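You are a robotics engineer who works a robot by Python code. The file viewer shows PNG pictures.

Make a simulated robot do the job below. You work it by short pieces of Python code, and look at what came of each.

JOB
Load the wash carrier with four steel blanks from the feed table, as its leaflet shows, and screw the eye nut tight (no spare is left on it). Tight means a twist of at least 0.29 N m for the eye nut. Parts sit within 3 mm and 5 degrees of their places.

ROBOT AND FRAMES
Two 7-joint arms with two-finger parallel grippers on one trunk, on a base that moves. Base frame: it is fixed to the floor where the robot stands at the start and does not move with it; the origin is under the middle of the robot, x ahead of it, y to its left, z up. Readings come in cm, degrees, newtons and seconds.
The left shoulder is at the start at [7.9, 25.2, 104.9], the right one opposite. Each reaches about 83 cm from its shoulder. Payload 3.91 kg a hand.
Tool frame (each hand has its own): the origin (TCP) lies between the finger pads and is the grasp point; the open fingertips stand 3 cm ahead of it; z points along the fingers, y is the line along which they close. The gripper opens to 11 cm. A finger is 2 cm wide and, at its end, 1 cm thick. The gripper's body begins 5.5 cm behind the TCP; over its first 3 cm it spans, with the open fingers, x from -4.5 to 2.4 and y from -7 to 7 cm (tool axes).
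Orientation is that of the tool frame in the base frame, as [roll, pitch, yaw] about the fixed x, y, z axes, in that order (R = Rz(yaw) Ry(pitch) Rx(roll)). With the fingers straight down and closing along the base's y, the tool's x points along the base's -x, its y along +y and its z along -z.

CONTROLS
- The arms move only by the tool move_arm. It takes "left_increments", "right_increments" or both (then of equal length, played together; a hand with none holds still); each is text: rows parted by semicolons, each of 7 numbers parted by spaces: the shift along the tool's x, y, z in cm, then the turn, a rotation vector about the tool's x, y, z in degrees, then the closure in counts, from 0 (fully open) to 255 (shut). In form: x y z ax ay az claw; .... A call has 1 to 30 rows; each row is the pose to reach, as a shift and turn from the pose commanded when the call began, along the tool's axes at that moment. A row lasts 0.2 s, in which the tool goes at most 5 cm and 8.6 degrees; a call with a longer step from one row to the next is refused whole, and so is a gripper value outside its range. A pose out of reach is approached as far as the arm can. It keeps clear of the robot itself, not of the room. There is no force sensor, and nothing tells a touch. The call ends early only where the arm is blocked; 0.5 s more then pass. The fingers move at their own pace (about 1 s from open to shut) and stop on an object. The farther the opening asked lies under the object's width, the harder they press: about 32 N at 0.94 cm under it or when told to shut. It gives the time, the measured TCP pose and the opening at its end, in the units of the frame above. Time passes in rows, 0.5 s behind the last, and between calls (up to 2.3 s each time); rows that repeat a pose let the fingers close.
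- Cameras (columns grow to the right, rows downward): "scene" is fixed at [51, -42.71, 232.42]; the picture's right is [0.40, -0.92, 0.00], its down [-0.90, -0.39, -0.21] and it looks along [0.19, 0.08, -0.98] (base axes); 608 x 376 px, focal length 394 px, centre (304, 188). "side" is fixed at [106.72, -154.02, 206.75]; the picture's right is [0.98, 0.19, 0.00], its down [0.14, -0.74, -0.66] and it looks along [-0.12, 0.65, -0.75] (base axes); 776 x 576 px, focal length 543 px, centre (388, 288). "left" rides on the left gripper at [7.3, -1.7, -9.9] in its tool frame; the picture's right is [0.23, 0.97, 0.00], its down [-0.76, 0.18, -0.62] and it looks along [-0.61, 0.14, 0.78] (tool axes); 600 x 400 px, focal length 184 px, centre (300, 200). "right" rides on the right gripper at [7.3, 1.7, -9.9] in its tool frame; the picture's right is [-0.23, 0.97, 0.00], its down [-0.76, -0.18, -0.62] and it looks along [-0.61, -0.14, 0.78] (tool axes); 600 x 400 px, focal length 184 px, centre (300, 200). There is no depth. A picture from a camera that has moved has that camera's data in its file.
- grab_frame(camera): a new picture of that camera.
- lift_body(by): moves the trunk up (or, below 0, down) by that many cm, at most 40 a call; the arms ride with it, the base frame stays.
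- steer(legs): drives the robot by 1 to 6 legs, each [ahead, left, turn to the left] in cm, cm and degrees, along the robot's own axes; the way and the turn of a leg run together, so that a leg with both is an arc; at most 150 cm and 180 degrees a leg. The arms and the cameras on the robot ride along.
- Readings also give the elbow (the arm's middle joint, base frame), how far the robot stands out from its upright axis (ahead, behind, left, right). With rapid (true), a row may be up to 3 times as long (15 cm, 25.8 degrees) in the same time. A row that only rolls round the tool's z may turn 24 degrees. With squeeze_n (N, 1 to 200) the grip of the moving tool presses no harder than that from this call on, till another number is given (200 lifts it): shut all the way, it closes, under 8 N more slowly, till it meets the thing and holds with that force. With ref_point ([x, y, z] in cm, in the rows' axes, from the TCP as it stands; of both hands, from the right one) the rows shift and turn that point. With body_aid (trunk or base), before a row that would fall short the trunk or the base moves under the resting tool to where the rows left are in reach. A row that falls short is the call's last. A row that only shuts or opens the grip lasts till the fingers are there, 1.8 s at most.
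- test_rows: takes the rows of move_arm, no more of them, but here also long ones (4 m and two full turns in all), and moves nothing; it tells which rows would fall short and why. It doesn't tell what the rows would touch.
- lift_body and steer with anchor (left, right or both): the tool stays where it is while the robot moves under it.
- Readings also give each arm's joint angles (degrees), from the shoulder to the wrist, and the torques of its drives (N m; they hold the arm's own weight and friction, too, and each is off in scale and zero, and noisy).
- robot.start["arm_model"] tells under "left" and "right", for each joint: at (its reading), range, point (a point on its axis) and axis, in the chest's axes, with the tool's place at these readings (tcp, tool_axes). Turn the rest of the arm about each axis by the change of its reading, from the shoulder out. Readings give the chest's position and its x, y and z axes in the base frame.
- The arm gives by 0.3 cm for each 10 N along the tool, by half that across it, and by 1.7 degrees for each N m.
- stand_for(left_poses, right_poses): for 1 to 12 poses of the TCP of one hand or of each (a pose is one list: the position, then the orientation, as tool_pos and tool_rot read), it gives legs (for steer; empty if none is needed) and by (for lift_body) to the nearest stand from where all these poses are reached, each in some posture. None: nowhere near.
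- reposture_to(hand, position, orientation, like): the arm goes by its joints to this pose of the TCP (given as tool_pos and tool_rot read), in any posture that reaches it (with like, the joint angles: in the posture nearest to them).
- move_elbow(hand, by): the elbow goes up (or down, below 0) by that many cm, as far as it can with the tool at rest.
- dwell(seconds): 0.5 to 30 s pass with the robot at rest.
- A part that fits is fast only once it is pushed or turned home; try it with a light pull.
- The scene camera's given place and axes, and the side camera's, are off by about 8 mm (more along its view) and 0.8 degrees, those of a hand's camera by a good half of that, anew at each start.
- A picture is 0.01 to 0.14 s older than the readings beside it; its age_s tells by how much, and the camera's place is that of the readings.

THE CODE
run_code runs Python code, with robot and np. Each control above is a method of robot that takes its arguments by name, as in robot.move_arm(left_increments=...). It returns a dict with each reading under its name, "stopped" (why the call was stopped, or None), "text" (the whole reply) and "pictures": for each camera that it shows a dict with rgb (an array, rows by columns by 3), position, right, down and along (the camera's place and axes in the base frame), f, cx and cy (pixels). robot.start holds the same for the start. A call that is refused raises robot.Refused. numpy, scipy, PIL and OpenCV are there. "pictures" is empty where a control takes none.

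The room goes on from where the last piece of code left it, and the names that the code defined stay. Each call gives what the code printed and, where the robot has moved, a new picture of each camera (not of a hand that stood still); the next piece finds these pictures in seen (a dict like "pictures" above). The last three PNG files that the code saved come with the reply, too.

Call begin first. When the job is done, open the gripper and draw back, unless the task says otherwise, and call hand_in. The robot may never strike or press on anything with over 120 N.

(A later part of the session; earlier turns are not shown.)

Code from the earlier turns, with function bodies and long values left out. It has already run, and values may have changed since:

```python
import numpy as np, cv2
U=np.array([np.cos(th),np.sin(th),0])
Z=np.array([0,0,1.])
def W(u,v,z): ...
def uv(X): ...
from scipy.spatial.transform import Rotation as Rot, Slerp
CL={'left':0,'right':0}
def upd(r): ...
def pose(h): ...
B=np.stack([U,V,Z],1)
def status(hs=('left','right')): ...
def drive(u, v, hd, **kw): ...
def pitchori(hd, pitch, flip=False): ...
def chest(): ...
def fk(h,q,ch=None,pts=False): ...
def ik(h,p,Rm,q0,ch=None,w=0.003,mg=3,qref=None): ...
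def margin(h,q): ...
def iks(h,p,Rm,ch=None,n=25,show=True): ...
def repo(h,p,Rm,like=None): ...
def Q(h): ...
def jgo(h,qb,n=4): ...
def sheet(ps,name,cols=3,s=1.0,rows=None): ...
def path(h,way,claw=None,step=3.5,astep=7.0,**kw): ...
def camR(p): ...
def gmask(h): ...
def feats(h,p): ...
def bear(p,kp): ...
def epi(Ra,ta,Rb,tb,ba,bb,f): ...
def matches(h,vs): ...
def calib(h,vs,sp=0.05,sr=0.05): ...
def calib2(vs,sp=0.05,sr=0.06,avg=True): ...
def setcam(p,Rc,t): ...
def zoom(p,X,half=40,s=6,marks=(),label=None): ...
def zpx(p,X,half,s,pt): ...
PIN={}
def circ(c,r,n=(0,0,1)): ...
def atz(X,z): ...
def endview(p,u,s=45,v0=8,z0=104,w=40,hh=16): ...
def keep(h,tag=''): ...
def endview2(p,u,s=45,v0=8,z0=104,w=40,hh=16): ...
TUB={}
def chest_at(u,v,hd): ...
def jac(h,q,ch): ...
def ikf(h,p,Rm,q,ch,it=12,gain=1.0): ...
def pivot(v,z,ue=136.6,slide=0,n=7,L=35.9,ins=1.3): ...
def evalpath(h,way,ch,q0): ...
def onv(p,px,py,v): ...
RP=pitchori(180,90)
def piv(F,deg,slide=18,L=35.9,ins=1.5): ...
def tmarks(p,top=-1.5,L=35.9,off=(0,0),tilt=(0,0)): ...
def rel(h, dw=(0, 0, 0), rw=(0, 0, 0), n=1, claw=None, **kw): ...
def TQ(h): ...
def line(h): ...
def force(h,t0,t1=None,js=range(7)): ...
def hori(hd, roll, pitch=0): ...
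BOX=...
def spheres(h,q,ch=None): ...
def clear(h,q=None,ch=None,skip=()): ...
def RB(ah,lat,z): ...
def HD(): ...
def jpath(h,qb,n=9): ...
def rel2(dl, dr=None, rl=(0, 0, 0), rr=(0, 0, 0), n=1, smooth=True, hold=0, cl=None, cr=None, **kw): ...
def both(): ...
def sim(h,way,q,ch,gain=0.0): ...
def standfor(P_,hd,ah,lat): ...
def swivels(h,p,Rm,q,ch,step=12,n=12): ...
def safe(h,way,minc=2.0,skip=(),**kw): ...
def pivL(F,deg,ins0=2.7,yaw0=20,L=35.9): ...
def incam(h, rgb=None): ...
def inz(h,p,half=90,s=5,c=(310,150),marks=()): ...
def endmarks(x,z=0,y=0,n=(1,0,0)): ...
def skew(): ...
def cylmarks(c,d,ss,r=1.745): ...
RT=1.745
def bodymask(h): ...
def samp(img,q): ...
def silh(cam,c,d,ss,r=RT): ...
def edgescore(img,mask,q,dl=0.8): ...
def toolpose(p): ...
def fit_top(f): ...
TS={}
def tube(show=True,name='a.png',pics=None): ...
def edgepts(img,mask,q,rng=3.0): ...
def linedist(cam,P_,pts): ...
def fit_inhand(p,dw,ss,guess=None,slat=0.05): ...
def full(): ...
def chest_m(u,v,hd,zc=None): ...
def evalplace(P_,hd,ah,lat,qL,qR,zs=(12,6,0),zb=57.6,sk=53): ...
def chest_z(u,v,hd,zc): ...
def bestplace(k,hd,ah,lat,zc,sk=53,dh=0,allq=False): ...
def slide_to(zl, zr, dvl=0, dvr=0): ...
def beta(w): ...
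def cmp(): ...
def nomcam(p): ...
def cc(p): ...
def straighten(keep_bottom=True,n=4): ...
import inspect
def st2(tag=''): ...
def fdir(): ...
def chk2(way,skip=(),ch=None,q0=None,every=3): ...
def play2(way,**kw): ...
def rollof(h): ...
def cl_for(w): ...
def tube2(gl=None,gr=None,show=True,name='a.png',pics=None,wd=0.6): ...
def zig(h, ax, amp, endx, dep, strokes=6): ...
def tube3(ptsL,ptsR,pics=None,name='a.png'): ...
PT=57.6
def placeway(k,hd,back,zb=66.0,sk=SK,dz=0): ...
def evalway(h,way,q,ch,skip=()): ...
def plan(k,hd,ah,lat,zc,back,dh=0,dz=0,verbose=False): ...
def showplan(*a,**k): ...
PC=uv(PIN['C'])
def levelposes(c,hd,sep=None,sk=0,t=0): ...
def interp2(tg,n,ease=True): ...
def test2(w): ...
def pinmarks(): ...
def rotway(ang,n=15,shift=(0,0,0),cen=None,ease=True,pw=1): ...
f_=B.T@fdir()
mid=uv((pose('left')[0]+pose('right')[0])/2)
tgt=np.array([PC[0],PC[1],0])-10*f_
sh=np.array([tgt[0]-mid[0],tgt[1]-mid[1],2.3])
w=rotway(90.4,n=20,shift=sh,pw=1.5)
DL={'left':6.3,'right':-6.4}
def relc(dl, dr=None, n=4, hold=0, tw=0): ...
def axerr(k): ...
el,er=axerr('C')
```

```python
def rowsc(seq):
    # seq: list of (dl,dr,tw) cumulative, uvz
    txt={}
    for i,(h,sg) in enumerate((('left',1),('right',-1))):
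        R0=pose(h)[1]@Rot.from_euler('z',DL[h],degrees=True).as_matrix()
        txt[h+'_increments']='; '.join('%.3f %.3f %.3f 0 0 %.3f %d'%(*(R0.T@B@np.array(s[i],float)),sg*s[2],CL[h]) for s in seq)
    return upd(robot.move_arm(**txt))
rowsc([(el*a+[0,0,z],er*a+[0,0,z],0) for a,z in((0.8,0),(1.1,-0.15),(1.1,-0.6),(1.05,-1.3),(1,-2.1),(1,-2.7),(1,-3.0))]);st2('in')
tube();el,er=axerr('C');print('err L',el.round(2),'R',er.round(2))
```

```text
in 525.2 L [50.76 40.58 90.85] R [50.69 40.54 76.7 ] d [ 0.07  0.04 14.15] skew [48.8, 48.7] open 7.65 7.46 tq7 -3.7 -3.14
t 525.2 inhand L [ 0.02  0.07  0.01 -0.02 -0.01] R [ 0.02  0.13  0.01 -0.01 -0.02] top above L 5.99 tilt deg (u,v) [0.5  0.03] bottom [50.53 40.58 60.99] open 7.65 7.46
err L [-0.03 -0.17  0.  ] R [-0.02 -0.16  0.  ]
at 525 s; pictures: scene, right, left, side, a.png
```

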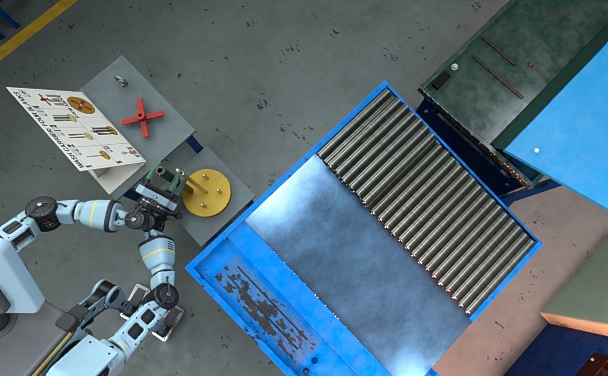

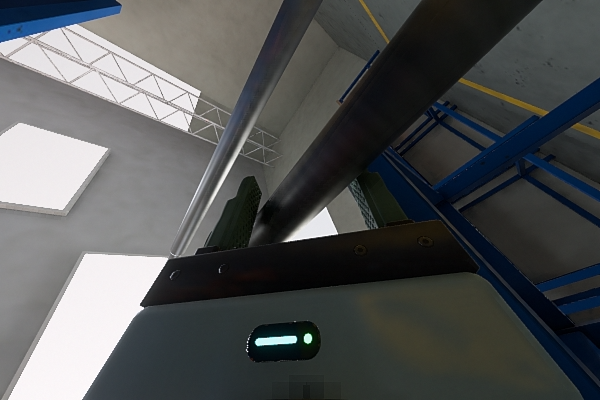

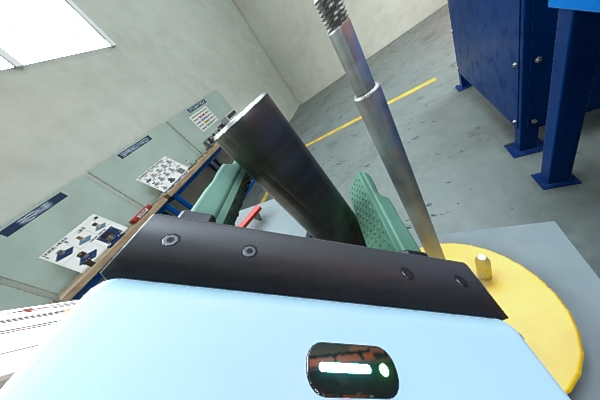

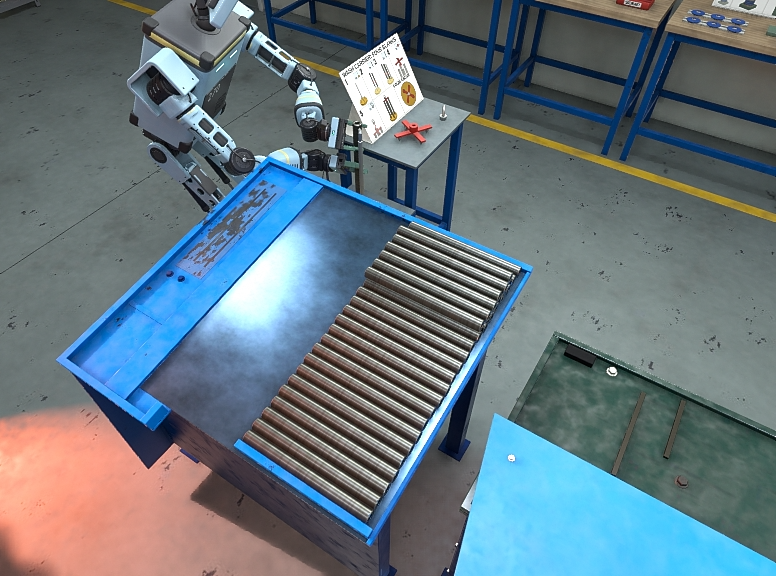

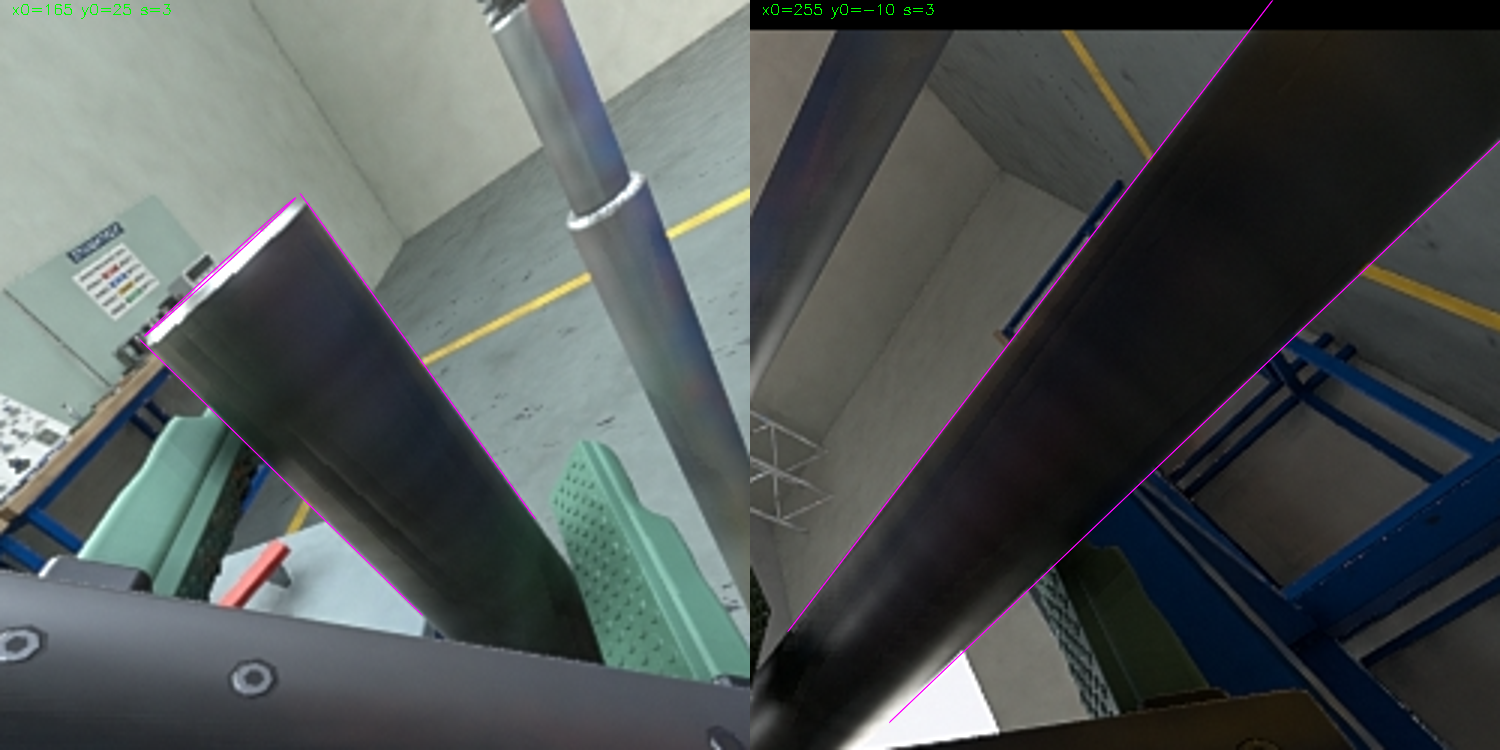

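```python
relc(el*0.8+[0,0,-4.4],er*0.8+[0,0,-4.4],n=10);st2('seat')
tube();el,er=axerr('C');print('err L',el.round(2),'R',er.round(2));print(clear('left'),clear('right'))
```

```text
seat 527.6 L [50.8  40.49 87.44] R [50.52 40.3  73.41] d [ 0.28  0.19 14.03] skew [48.9, 48.5] open 7.57 7.5 tq7 -3.63 -3.11
t 527.6 inhand L [ 0.01  0.19 -0.   -0.02 -0.01] R [ 0.02  0.02 -0.   -0.03 -0.02] top above L 6.33 tilt deg (u,v) [1.2 0.5] bottom [50.32 40.22 57.88] open 7.57 7.5
err L [-0.19 -0.12  0.  ] R [0.25 0.11 0.  ]
[(7.7, 'body', 'rod'), (9.5, 'fore', 'upper')] [(6.2, 'body', 'upper'), (7.7, 'body', 'rod')]
at 528 s; pictures: scene, right, left, side, a.png
```

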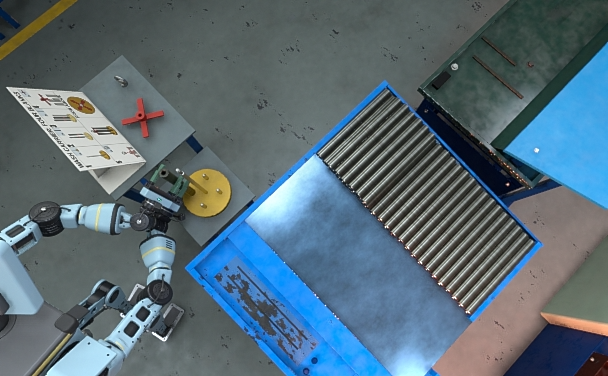

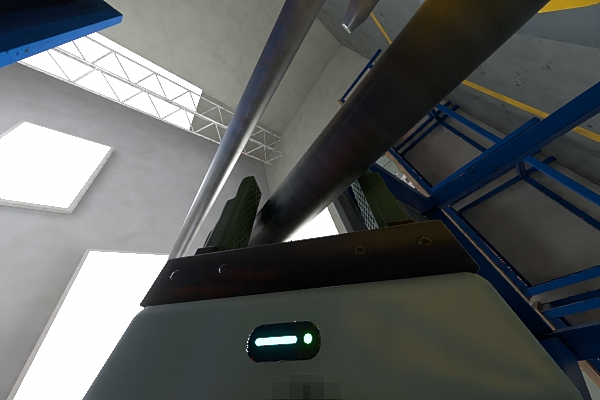

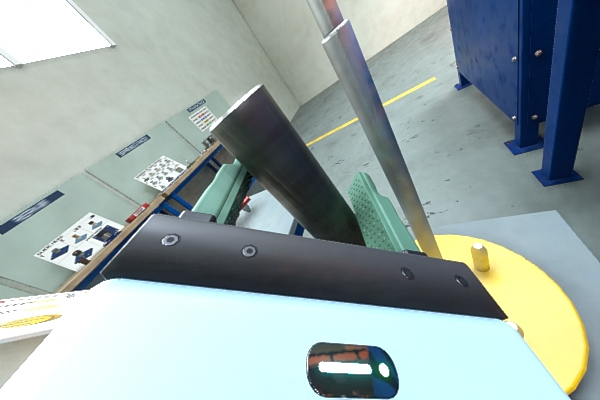

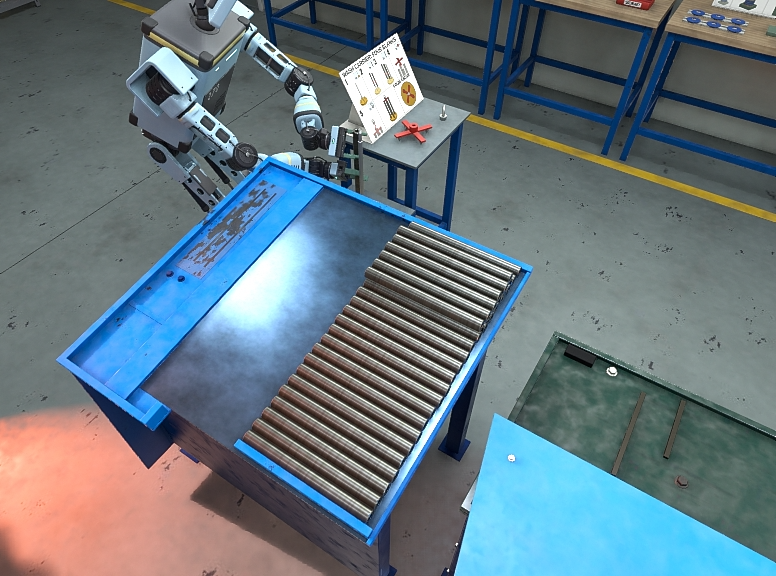

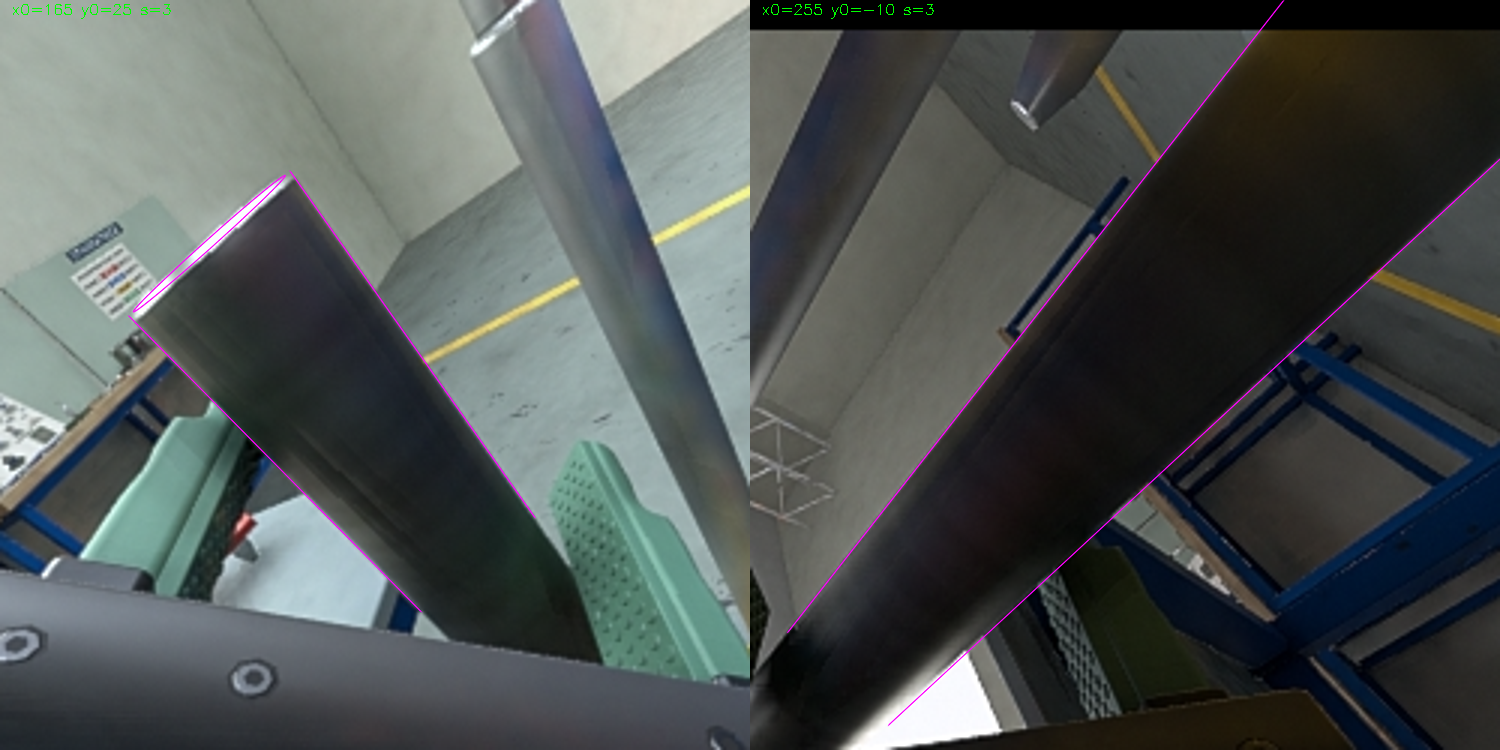

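```python
f_=B.T@fdir()
rel2((0,0,0),rl=-f_*36,rr=f_*36,n=10,cl=cl_for(6.4),cr=cl_for(6.4));st2('free')
rel2(-f_*12,n=8);st2('back')
a,b=keep('left'),keep('right')
def tubemarks(k,dz=0): 
    p=PIN[k].copy();p[2]=PT+dz;return [circ(p,RT,Z),circ(p+35.9*Z,RT,Z)]
sheet([zoom(a,PIN['C']+Z*28,70,5,marks=tubemarks('C')),zoom(b,PIN['C']-Z*3,70,5,marks=tubemarks('C'))],'a.png',cols=2)
```

```text
free 530.8 L [50.84 40.23 86.63] R [50.73 40.19 72.43] d [ 0.11  0.04 14.2 ] skew [19.3, 18.9] open 6.34 6.47 tq7 -0.08 -0.15
back 532.9 L [39.44 36.74 86.59] R [39.29 36.58 72.41] d [ 0.15  0.16 14.18] skew [19.2, 18.9] open 6.34 6.47 tq7 0.01 -0.07
at 533 s; pictures: scene, right, left, side, a.png
```

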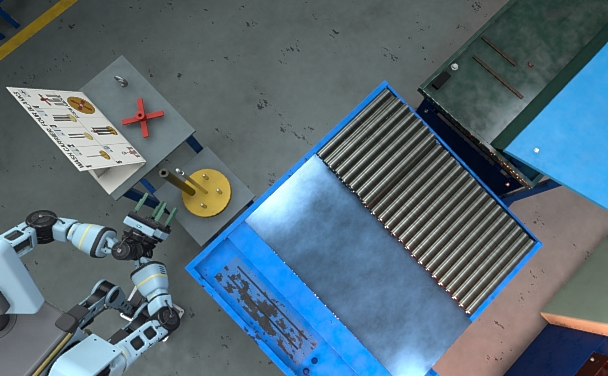

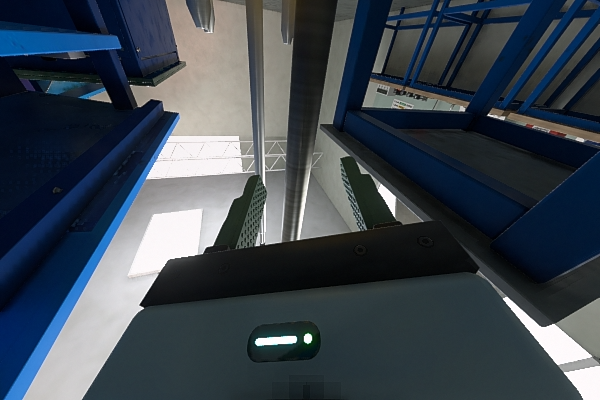

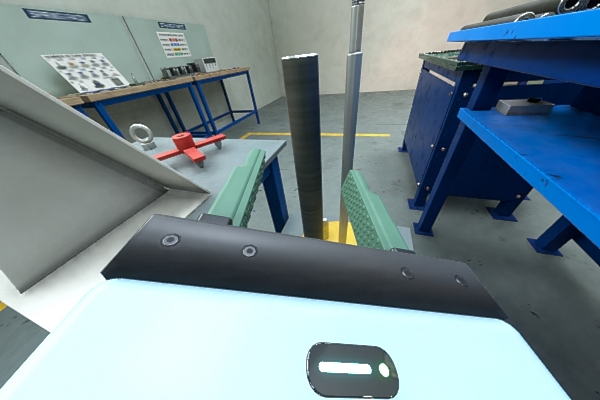

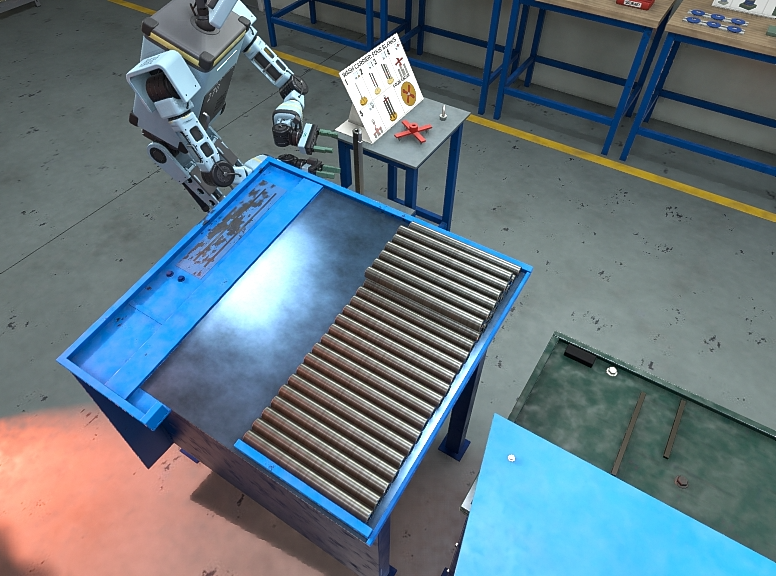

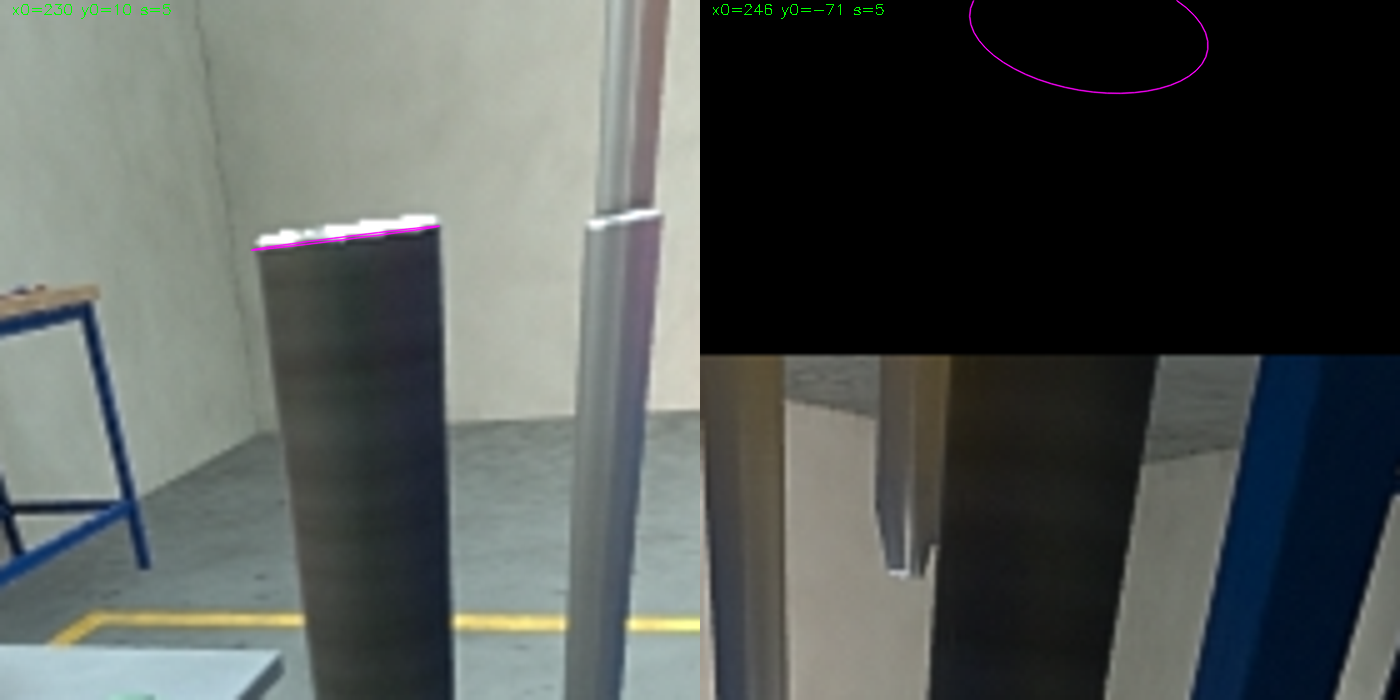

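```python
def addtube(k):
    p=uv(PIN[k]);BOX['t'+k]=([p[0]-1.75,p[1]-1.75,55],[p[0]+1.75,p[1]+1.75,93.8])
addtube('C')
upd(robot.steer(legs=[[-30.0,0.0,0.0]]))
DEP={'left':0.0,'right':0.0}
tg=levelposes(uv(RB(56,0,116)),HD(),sep=24)
w=interp2(tg,24);chk2(w);print(test2(w))
play2(w);status()
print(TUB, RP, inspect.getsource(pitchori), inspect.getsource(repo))
```

```text
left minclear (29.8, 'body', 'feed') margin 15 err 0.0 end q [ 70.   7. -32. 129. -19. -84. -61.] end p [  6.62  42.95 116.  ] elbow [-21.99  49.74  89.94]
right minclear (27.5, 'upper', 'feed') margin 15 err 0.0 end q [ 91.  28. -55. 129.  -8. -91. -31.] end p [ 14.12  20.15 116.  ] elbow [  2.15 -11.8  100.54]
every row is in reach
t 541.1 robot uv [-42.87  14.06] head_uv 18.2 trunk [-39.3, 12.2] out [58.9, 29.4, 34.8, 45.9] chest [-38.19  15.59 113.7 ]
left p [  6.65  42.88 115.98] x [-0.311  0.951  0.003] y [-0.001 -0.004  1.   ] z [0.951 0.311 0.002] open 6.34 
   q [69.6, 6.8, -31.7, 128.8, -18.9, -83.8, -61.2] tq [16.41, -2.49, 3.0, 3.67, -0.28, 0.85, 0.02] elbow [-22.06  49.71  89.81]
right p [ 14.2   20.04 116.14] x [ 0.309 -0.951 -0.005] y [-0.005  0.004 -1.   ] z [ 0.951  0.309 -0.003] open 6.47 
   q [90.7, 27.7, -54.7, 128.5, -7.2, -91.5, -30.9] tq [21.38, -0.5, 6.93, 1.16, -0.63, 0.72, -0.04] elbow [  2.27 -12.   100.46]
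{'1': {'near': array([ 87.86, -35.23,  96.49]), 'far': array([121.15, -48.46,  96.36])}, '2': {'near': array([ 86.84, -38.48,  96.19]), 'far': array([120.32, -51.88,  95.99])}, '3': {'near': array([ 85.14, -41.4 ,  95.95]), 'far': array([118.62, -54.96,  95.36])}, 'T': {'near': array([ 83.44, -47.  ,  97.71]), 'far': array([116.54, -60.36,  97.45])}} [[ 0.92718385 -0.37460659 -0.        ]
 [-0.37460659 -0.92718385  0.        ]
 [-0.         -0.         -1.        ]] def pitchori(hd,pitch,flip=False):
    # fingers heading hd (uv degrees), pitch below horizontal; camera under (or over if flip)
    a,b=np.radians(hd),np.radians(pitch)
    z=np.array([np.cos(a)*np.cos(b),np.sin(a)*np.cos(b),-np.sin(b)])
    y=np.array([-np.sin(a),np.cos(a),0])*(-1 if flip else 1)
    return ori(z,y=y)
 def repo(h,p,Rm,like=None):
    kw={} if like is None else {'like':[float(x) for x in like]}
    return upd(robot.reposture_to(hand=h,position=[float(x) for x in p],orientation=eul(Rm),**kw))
at 541 s; pictures: scene, right, left, side
```

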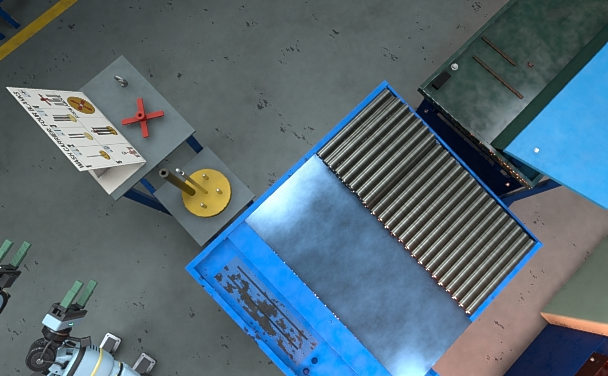

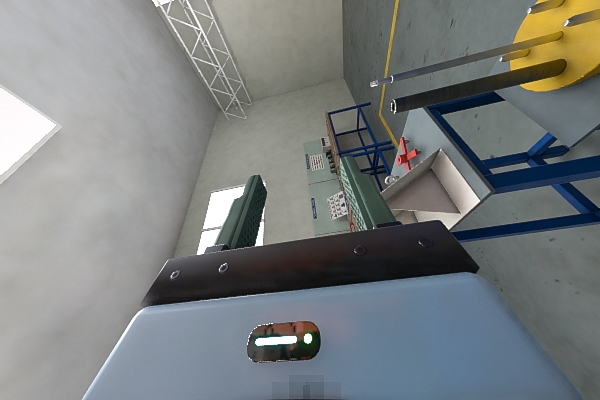

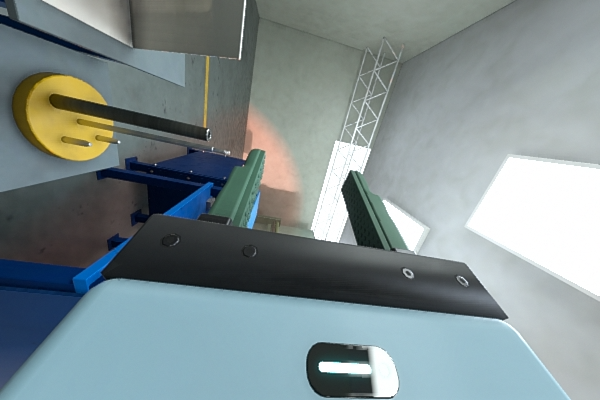

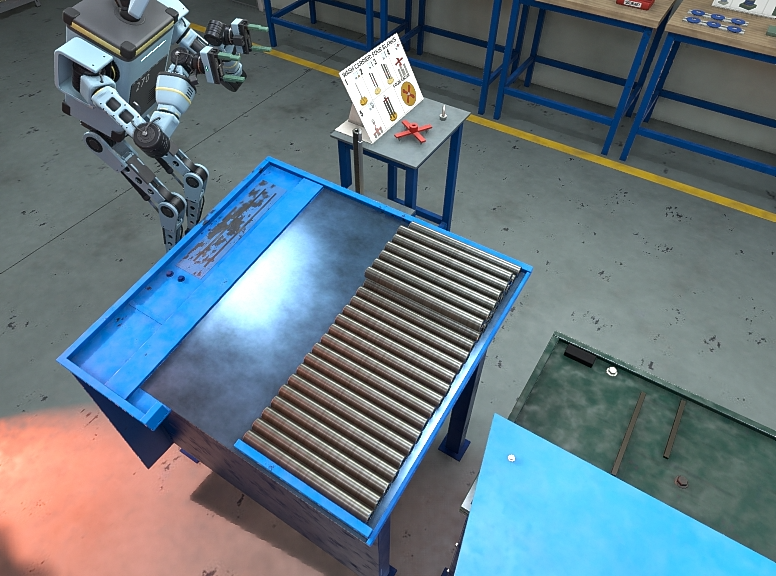

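```python
def pivP(F,deg,s,L=35.9):
    # point on the axis, s cm from the foot, of a blank pivoted by deg about its -u end (F = far end centre, level)
    a=np.radians(deg);d=np.array([np.cos(a),0,np.sin(a)]);nn=np.array([-np.sin(a),0,np.cos(a)])
    return np.array([F[0]-L,F[1],F[2]-1.5])+1.5*nn+s*d
AP=34
def pickways(N,F):
    RPu=pitchori(180,90);zp=N[2]+2.65;V_=np.array([0,1.,0])
    pg=pivP(F,AP,15.3);Rg=hori(270,270-AP)
    right=[(W(N[0]-3,N[1],zp+10),RPu),(W(N[0]-3,N[1],zp),RPu),(W(N[0]+5,N[1],zp),RPu),(W(N[0]+13,N[1],zp),RPu),(W(N[0]+11,N[1],zp+12),RPu),(W(*(pg+V_*9+[-3,0,8])),Rg),(W(*(pg+V_*8)),Rg),(W(*pg),Rg)]
    p0,R0=pivL(F,0)
    left=[(p0-R0[:,2]*9+Z*12+U*3,R0),(p0-R0[:,2]*7,R0),(p0,R0)]+[pivL(F,a) for a in(8,16,25,AP)]
    return {'left':left,'right':right}
N1=uv(TUB['1']['near']);F1=np.array([144.1,0.45,96.4])
way=pickways(N1,F1);QC={h:Q(h).copy() for h in way}
for su,sv,zc in [(110,62,114),(116,62,114),(116,55,114),(110,55,114),(122,58,114),(116,50,114),(116,55,120),(110,50,120)]:
    ch=chest_z(su,sv,270,zc);out=[]
    for h in way:
        c,i,mg,e,qs=evalway(h,way[h],QC[h],ch)
        out.append((h,c,i,round(mg),round(e,1)))
    print(su,sv,zc,out)
```

```text
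110 62 114 [('left', (5.0, 'body', 'feed'), 2, 19, np.float64(0.0)), ('right', (2.7, 'cam', 'row1'), 7, 0, np.float64(20.2))]
116 62 114 [('left', (5.0, 'body', 'feed'), 2, 13, np.float64(0.0)), ('right', (2.7, 'cam', 'row1'), 7, 0, np.float64(19.2))]
116 55 114 [('left', (5.0, 'body', 'feed'), 2, 0, np.float64(0.0)), ('right', (2.7, 'cam', 'row1'), 7, 0, np.float64(30.5))]
110 55 114 [('left', (5.0, 'body', 'feed'), 2, 7, np.float64(0.0)), ('right', (2.7, 'cam', 'row1'), 7, 0, np.float64(33.5))]
122 58 114 [('left', (5.0, 'body', 'feed'), 2, 1, np.float64(0.0)), ('right', (2.7, 'cam', 'row1'), 7, 0, np.float64(22.8))]
116 50 114 [('left', (5.0, 'body', 'feed'), 2, 0, np.float64(7.8)), ('right', (0.9, 'upper', 'feed'), 2, 0, np.float64(36.0))]
116 55 120 [('left', (5.0, 'body', 'feed'), 2, 7, np.float64(0.0)), ('right', (2.7, 'cam', 'row1'), 7, 0, np.float64(21.6))]
110 50 120 [('left', (5.0, 'body', 'feed'), 2, 2, np.float64(0.0)), ('right', (2.7, 'cam', 'row1'), 7, 0, np.float64(30.3))]
at 541 s; pictures: none, as the robot has not moved
```

```python
def pushpose(N,u,pitch,up=0,hd=270):
    Rm=hori(hd,270,pitch);return (W(u,N[1]+0.35,N[2]+0.15+up)-3*Rm[:,2],Rm)
def pickways(N,F,pitch=55,hd=270):
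    V_=np.array([0,1.,0])
    pg=pivP(F,AP,15.3);Rg=hori(270,270-AP)
    right=[pushpose(N,N[0]+du,pitch,up,hd) for du,up in((-3,10),(-3,0),(5,0),(13,0),(11,10))]+[(W(*(pg+V_*9+[-3,0,8])),Rg),(W(*(pg+V_*8)),Rg),(W(*pg),Rg)]
    p0,R0=pivL(F,0)
    left=[(p0-R0[:,2]*9+Z*12+U*3,R0),(p0-R0[:,2]*7,R0),(p0,R0)]+[pivL(F,a) for a in(8,16,25,AP)]
    return {'left':left,'right':right}
for su,sv,zc in [(110,62,114),(114,62,114),(110,58,114)]:
  for pitch in(45,55,65):
    way=pickways(N1,F1,pitch);ch=chest_z(su,sv,270,zc);h='right'
    c,i,mg,e,qs=evalway(h,way[h],QC[h],ch)
    print(su,sv,zc,pitch,c,i,round(mg),round(e,1),qs[1].round(),qs[3].round(),qs[-1].round(),[clear(h,q,ch)[0] for q in qs[1:4:2]+qs[-1:]])
```

```text
110 62 114 45 (2.7, 'cam', 'row1') 7 5 0.0 [ 81.  32. -46. 114.  29. -95. -40.] [  87.    9.  -56.  101.   18. -101.  -31.] [ 88.  -5. -72.  85. -30. -82.  18.] [(4.2, 'body', 'row1'), (4.2, 'body', 'row1'), (2.7, 'cam', 'row1')]
110 62 114 55 (2.7, 'cam', 'row1') 7 2 0.0 [  84.   29.  -43.  107.   37. -102.  -43.] [  91.    7.  -54.   94.   28. -105.  -34.] [ 90.  -5. -74.  85. -28. -83.  20.] [(5.5, 'body', 'row1'), (5.5, 'body', 'row1'), (2.7, 'cam', 'row1')]
110 62 114 65 (2.7, 'cam', 'row1') 7 0 1.1 [  89.   26.  -43.   99.   44. -107.  -45.] [  95.    5.  -52.   85.   37. -108.  -35.] [ 93.  -4. -77.  85. -25. -84.  23.] [(6.3, 'body', 'row2'), (6.3, 'body', 'row2'), (2.7, 'cam', 'row1')]
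114 62 114 45 (2.7, 'cam', 'row1') 7 6 0.0 [ 79.  38. -43. 115.  32. -92. -42.] [  86.   15.  -55.  105.   21. -100.  -33.] [ 86.   1. -70.  93. -29. -82.  16.] [(4.2, 'body', 'row1'), (4.2, 'body', 'row1'), (2.7, 'cam', 'row1')]
114 62 114 55 (2.7, 'cam', 'row1') 7 2 0.0 [ 83.  35. -41. 108.  40. -99. -45.] [  90.   13.  -52.   98.   30. -105.  -35.] [ 88.   2. -72.  93. -28. -83.  18.] [(5.5, 'body', 'row1'), (5.5, 'body', 'row1'), (2.7, 'cam', 'row1')]
114 62 114 65 (2.7, 'cam', 'row1') 7 0 0.7 [  87.   31.  -41.  100.   47. -106.  -48.] [  93.   11.  -50.   90.   39. -108.  -37.] [ 90.   2. -75.  93. -25. -84.  20.] [(6.3, 'body', 'row2'), (6.3, 'body', 'row2'), (2.7, 'cam', 'row1')]
110 58 114 45 (2.7, 'cam', 'row1') 7 0 0.8 [  77.   34.  -44.  123.   28. -100.  -37.] [  85.   10.  -57.  109.   17. -107.  -29.] [ 88.  -4. -76.  93. -29. -90.  18.] [(4.2, 'body', 'row1'), (4.2, 'body', 'row1'), (2.7, 'cam', 'row1')]
110 58 114 55 (2.7, 'cam', 'row1') 7 0 2.0 [  82.   31.  -43.  116.   38. -106.  -38.] [  89.    8.  -55.  103.   28. -110.  -29.] [ 93.  -3. -81.  93. -24. -92.  23.] [(5.5, 'body', 'row1'), (5.5, 'body', 'row1'), (2.7, 'cam', 'row1')]
110 58 114 65 (2.7, 'cam', 'row1') 7 0 3.0 [  88.   31.  -45.  108.   49. -109.  -38.] [  94.    8.  -55.   95.   41. -111.  -28.] [ 98.  -3. -86.  93. -19. -94.  28.] [(6.3, 'body', 'row2'), (6.3, 'body', 'row2'), (2.7, 'cam', 'row1')]
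at 541 s; pictures: none, as the robot has not moved
```

```python
for su,sv,zc in [(113,62,114),(113,65,114)]:
  for pitch,hd in((45,285),(45,300),(50,300),(55,310)):
    way=pickways(N1,F1,pitch,hd);ch=chest_z(su,sv,270,zc);h='right'
    c,i,mg,e,qs=evalway(h,way[h],QC[h],ch)
    print(su,sv,zc,pitch,hd,c,i,round(mg),round(e,1),[round(margin(h,q)) for q in qs],qs[3].round(),qs[-1].round(),[clear(h,q,ch)[0] for q in qs[1:4:2]])
  c,i,mg,e,qs=evalway('left',way['left'],QC['left'],ch);print('  left',c,i,[round(margin('left',q)) for q in qs],qs[2].round(),qs[-1].round())
```

```text
113 62 114 45 285 (2.7, 'cam', 'row1') 7 15 0.0 [24, 30, 29, 25, 17, 15, 21, 22] [ 87.  21. -55. 107.  31. -90. -43.] [ 86.  -1. -71.  91. -29. -82.  16.] [(3.6, 'upper', 'rod'), (3.9, 'body', 'row1')]
113 62 114 45 300 (1.9, 'upper', 'rod') 1 15 0.0 [35, 34, 34, 37, 28, 15, 21, 22] [ 89.  27. -56. 106.  44. -78. -56.] [ 87.  -1. -71.  91. -29. -82.  17.] [(1.9, 'upper', 'rod'), (3.4, 'body', 'row1')]
113 62 114 50 300 (2.7, 'cam', 'row1') 7 14 0.0 [29, 37, 36, 33, 24, 14, 20, 23] [ 91.  25. -56. 103.  48. -82. -57.] [ 88.  -0. -72.  91. -28. -83.  18.] [(3.1, 'upper', 'rod'), (4.2, 'body', 'row1')]
113 62 114 55 310 (2.7, 'cam', 'row1') 7 13 0.0 [27, 37, 35, 34, 25, 13, 19, 23] [ 95.  26. -57.  97.  59. -81. -70.] [ 89.   0. -74.  91. -27. -83.  19.] [(4.3, 'upper', 'rod'), (5.0, 'body', 'row1')]
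  left (5.0, 'body', 'feed') 2 [15, 23, 35, 30, 25, 22, 22] [ 41.  36. -12. 109.  34. -22. -84.] [ 69.  24. -24. 122.  -3. -70. -90.]
113 65 114 45 285 (2.7, 'cam', 'row1') 7 20 0.0 [27, 37, 33, 30, 21, 20, 23, 21] [ 89.  20. -55. 100.  32. -85. -45.] [ 87.  -2. -68.  85. -29. -76.  17.] [(4.4, 'body', 'feed'), (3.9, 'body', 'row1')]
113 65 114 45 300 (2.7, 'cam', 'row1') 7 20 0.0 [37, 41, 41, 41, 32, 20, 23, 21] [ 91.  25. -57.  99.  46. -74. -59.] [ 87.  -2. -69.  85. -29. -76.  17.] [(3.3, 'upper', 'rod'), (3.4, 'body', 'row1')]
113 65 114 50 300 (2.7, 'cam', 'row1') 7 20 0.0 [31, 41, 38, 36, 27, 20, 23, 22] [ 94.  23. -57.  96.  49. -79. -61.] [ 88.  -1. -70.  85. -28. -77.  18.] [(4.5, 'upper', 'rod'), (4.2, 'body', 'row1')]
113 65 114 55 310 (2.7, 'cam', 'row1') 7 19 0.0 [28, 38, 37, 37, 28, 19, 23, 22] [ 97.  24. -58.  89.  61. -78. -74.] [ 89.  -1. -71.  85. -27. -78.  19.] [(5.7, 'upper', 'rod'), (5.0, 'body', 'row1')]
  left (5.0, 'body', 'feed') 2 [21, 29, 41, 37, 31, 28, 29] [ 47.  36. -16. 103.  36. -20. -85.] [ 71.  23. -24. 115.  -3. -66. -90.]
at 541 s; pictures: none, as the robot has not moved
```

```python
drive(-48,14,270)
drive(-48,160,270)
drive(117,160,270)
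drive(117,85,270)
status()
way=pickways(N1,F1,48,285);ch=chest_at(117,65,270)
for h in way:
    c,i,mg,e,qs=evalway(h,way[h],Q(h),ch);print(h,c,i,[round(margin(h,q)) for q in qs],e,[clear(h,q,ch)[0] for q in qs])
```

```text
t 573.6 robot uv [117.76  85.44] head_uv -89.7 trunk [-39.2, 12.2] out [59.0, 29.4, 34.8, 46.0] chest [117.68  80.69 113.65]
left p [130.24  29.8  115.92] x [1.    0.01  0.005] y [-0.005 -0.     1.   ] z [ 0.01 -1.    0.  ] open 6.34 
   q [69.6, 6.8, -31.7, 128.9, -18.9, -83.9, -61.3] tq [15.62, -1.46, 3.22, 3.24, -0.3, 0.85, -0.05] elbow [145.6   54.9   89.77]
right p [106.21  29.57 116.21] x [-1.    -0.009  0.002] y [-0.002 -0.    -1.   ] z [ 0.009 -1.     0.   ] open 6.47 
   q [90.7, 27.8, -55.0, 128.5, -7.5, -91.3, -31.1] tq [20.75, -0.26, 7.26, 1.17, -0.66, 0.74, -0.09] elbow [ 79.57  50.56 100.13]
left (5.0, 'body', 'feed') 2 [17, 26, 39, 35, 30, 29, 30] 3.808200602270199e-07 [(15.3, 'body', 'feed'), (8.5, 'body', 'feed'), (5.0, 'body', 'feed'), (5.4, 'body', 'feed'), (6.5, 'body', 'feed'), (9.0, 'body', 'row2'), (10.9, 'body', 'row2')]
right (2.7, 'cam', 'row1') 7 [26, 37, 32, 28, 20, 20, 26, 28] 2.3246951375848814e-07 [(9.6, 'upper', 'rod'), (5.0, 'body', 'feed'), (4.3, 'body', 'row1'), (4.3, 'body', 'row1'), (13.3, 'body', 'row2'), (12.5, 'upper', 'feed'), (6.4, 'body', 'feed'), (2.7, 'cam', 'row1')]
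at 574 s; pictures: scene, right, left, side
```

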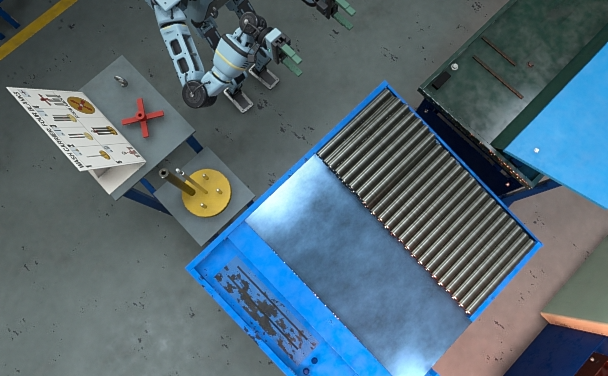

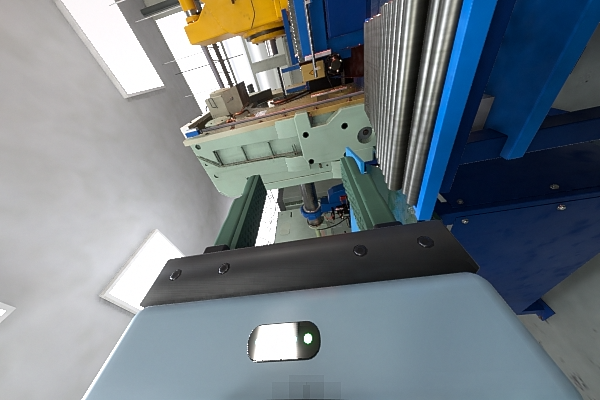

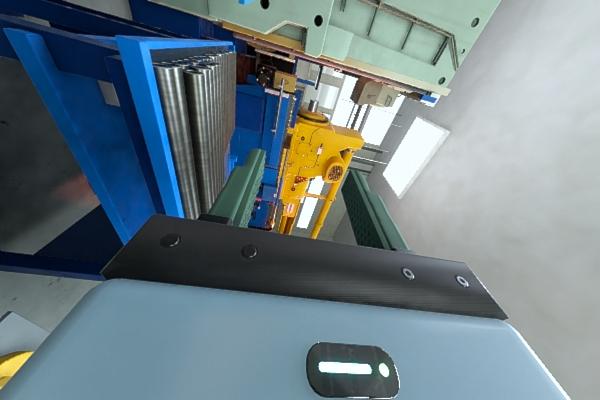

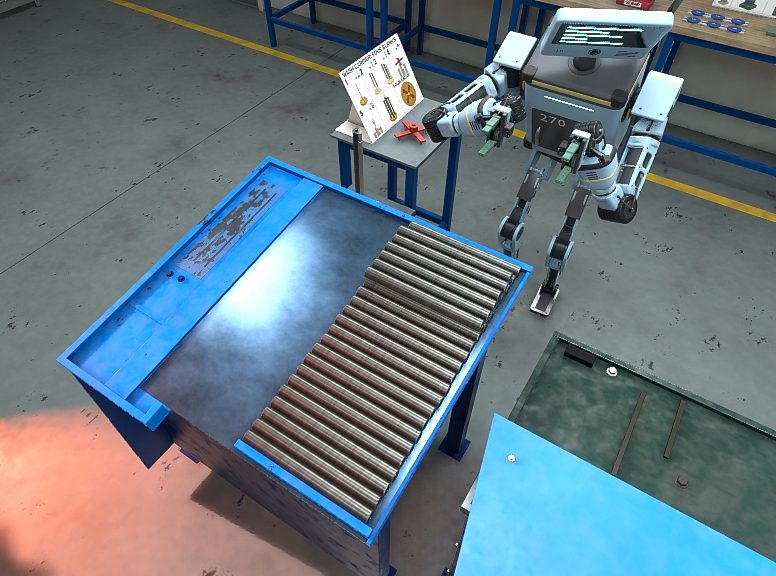

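```python
drive(117,65,270)
way=pickways(N1,F1,48,285)
safe('left',way['left'][:1],claw=100)
safe('right',way['right'][:1],claw=255)
p,Rm=pushpose(N1,N1[0]-3.5,48,2.5,285)
safe('right',[(p,Rm)])
b=keep('right');a=keep('left')
mk=[circ(TUB[k]['near'],RT,U) for k in '123'];mk2=[circ(TUB[k]['far'],RT,U) for k in '123']
sheet([zoom(b,TUB['1']['near'],90,4,marks=mk),zoom(a,TUB['1']['far'],90,4,marks=mk2)],'a.png',cols=2);status()
```

```text
t 580.9 robot uv [116.95  65.47] head_uv -89.5 trunk [-39.2, 12.2] out [65.7, 29.4, 56.9, 55.5] chest [117.02  60.74 113.69]
left p [147.58   8.87 108.34] x [ 0.94  -0.34  -0.003] y [ 0.002 -0.004  1.   ] z [-0.34  -0.94  -0.003] open 6.63 
   q [44.9, 45.9, -4.0, 125.3, 38.1, -38.3, -71.9] tq [11.82, 7.96, 6.39, 3.94, -0.11, 0.88, -0.01] elbow [166.23  49.52  91.4 ]
right p [ 90.36   2.42 101.44] x [-0.966 -0.257  0.   ] y [-0.191  0.719 -0.668] z [ 0.172 -0.645 -0.744] open 0.01 
   q [85.9, 45.0, -41.0, 103.5, 52.7, -81.1, -63.4] tq [22.72, 2.09, 7.82, 2.41, -0.19, 0.76, -0.06] elbow [ 69.84  35.93 101.71]
at 581 s; pictures: scene, right, left, side, a.png
```

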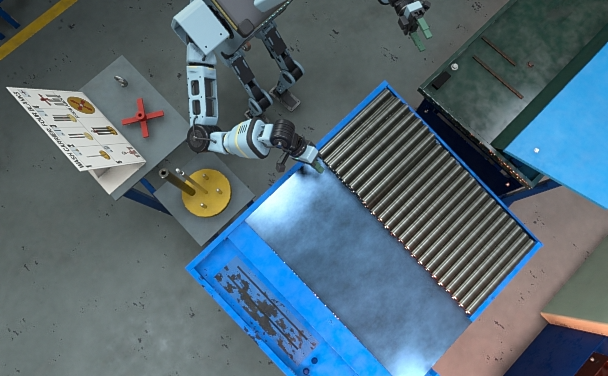

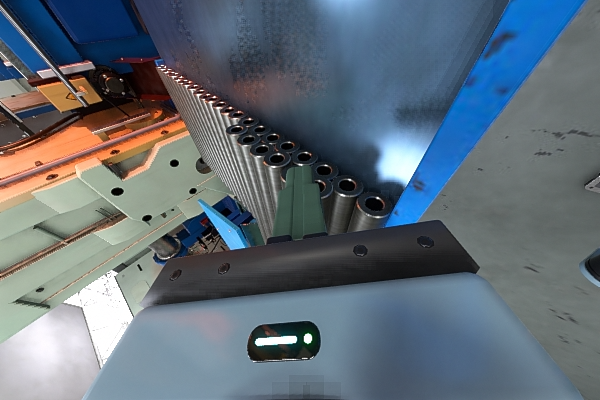

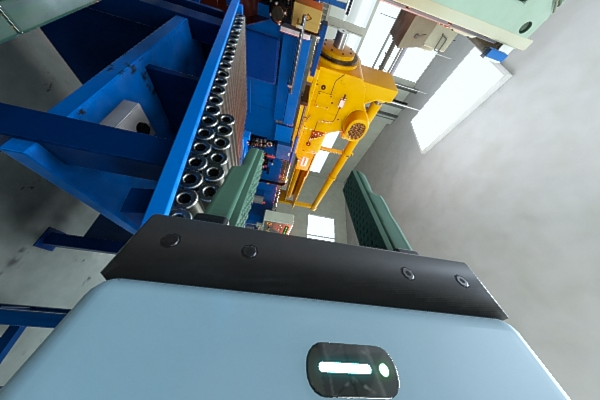

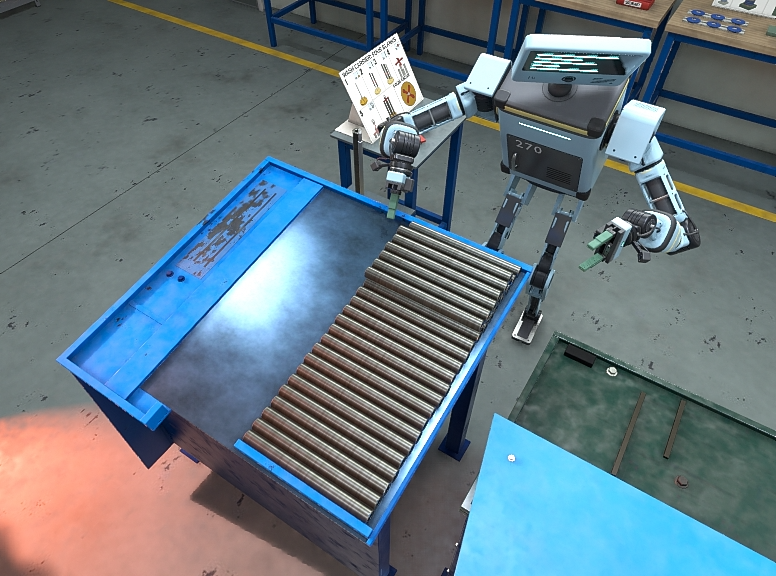

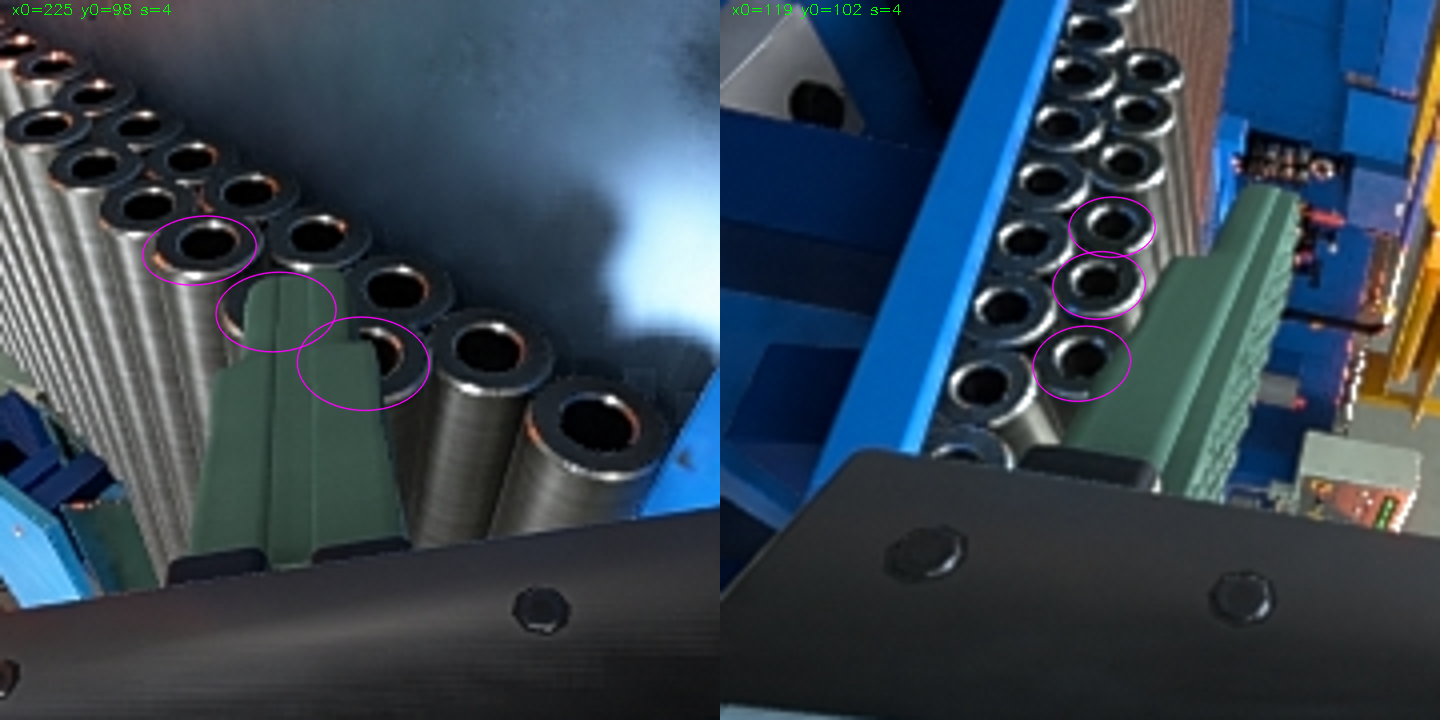

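```python
safe('right',[pushpose(N1,N1[0]-3,48,0,285)],step=1.5)
t0=TQ('right').copy()
path('right',[pushpose(N1,N1[0]-1.16+1.0,48,0,285)],step=0.4)
print(uv(pose('right')[0])-uv(pushpose(N1,N1[0]-0.16,48,0,285)[0]),TQ('right')-t0)
b=keep('right');a=keep('left')
mk=[circ(TUB[k]['near']+(k=='1')*U,RT,U) for k in '123'];mk2=[circ(TUB[k]['far']+(k=='1')*U,RT,U) for k in '123']
sheet([zoom(b,TUB['1']['near'],90,4,marks=mk),zoom(a,TUB['1']['far'],90,4,marks=mk2)],'a.png',cols=2)
```

```text
[-0.4   0.09  0.12] [ 1.82 -1.72 -0.54  0.96  0.26  0.43  0.03]
at 583 s; pictures: scene, right, side, a.png
```

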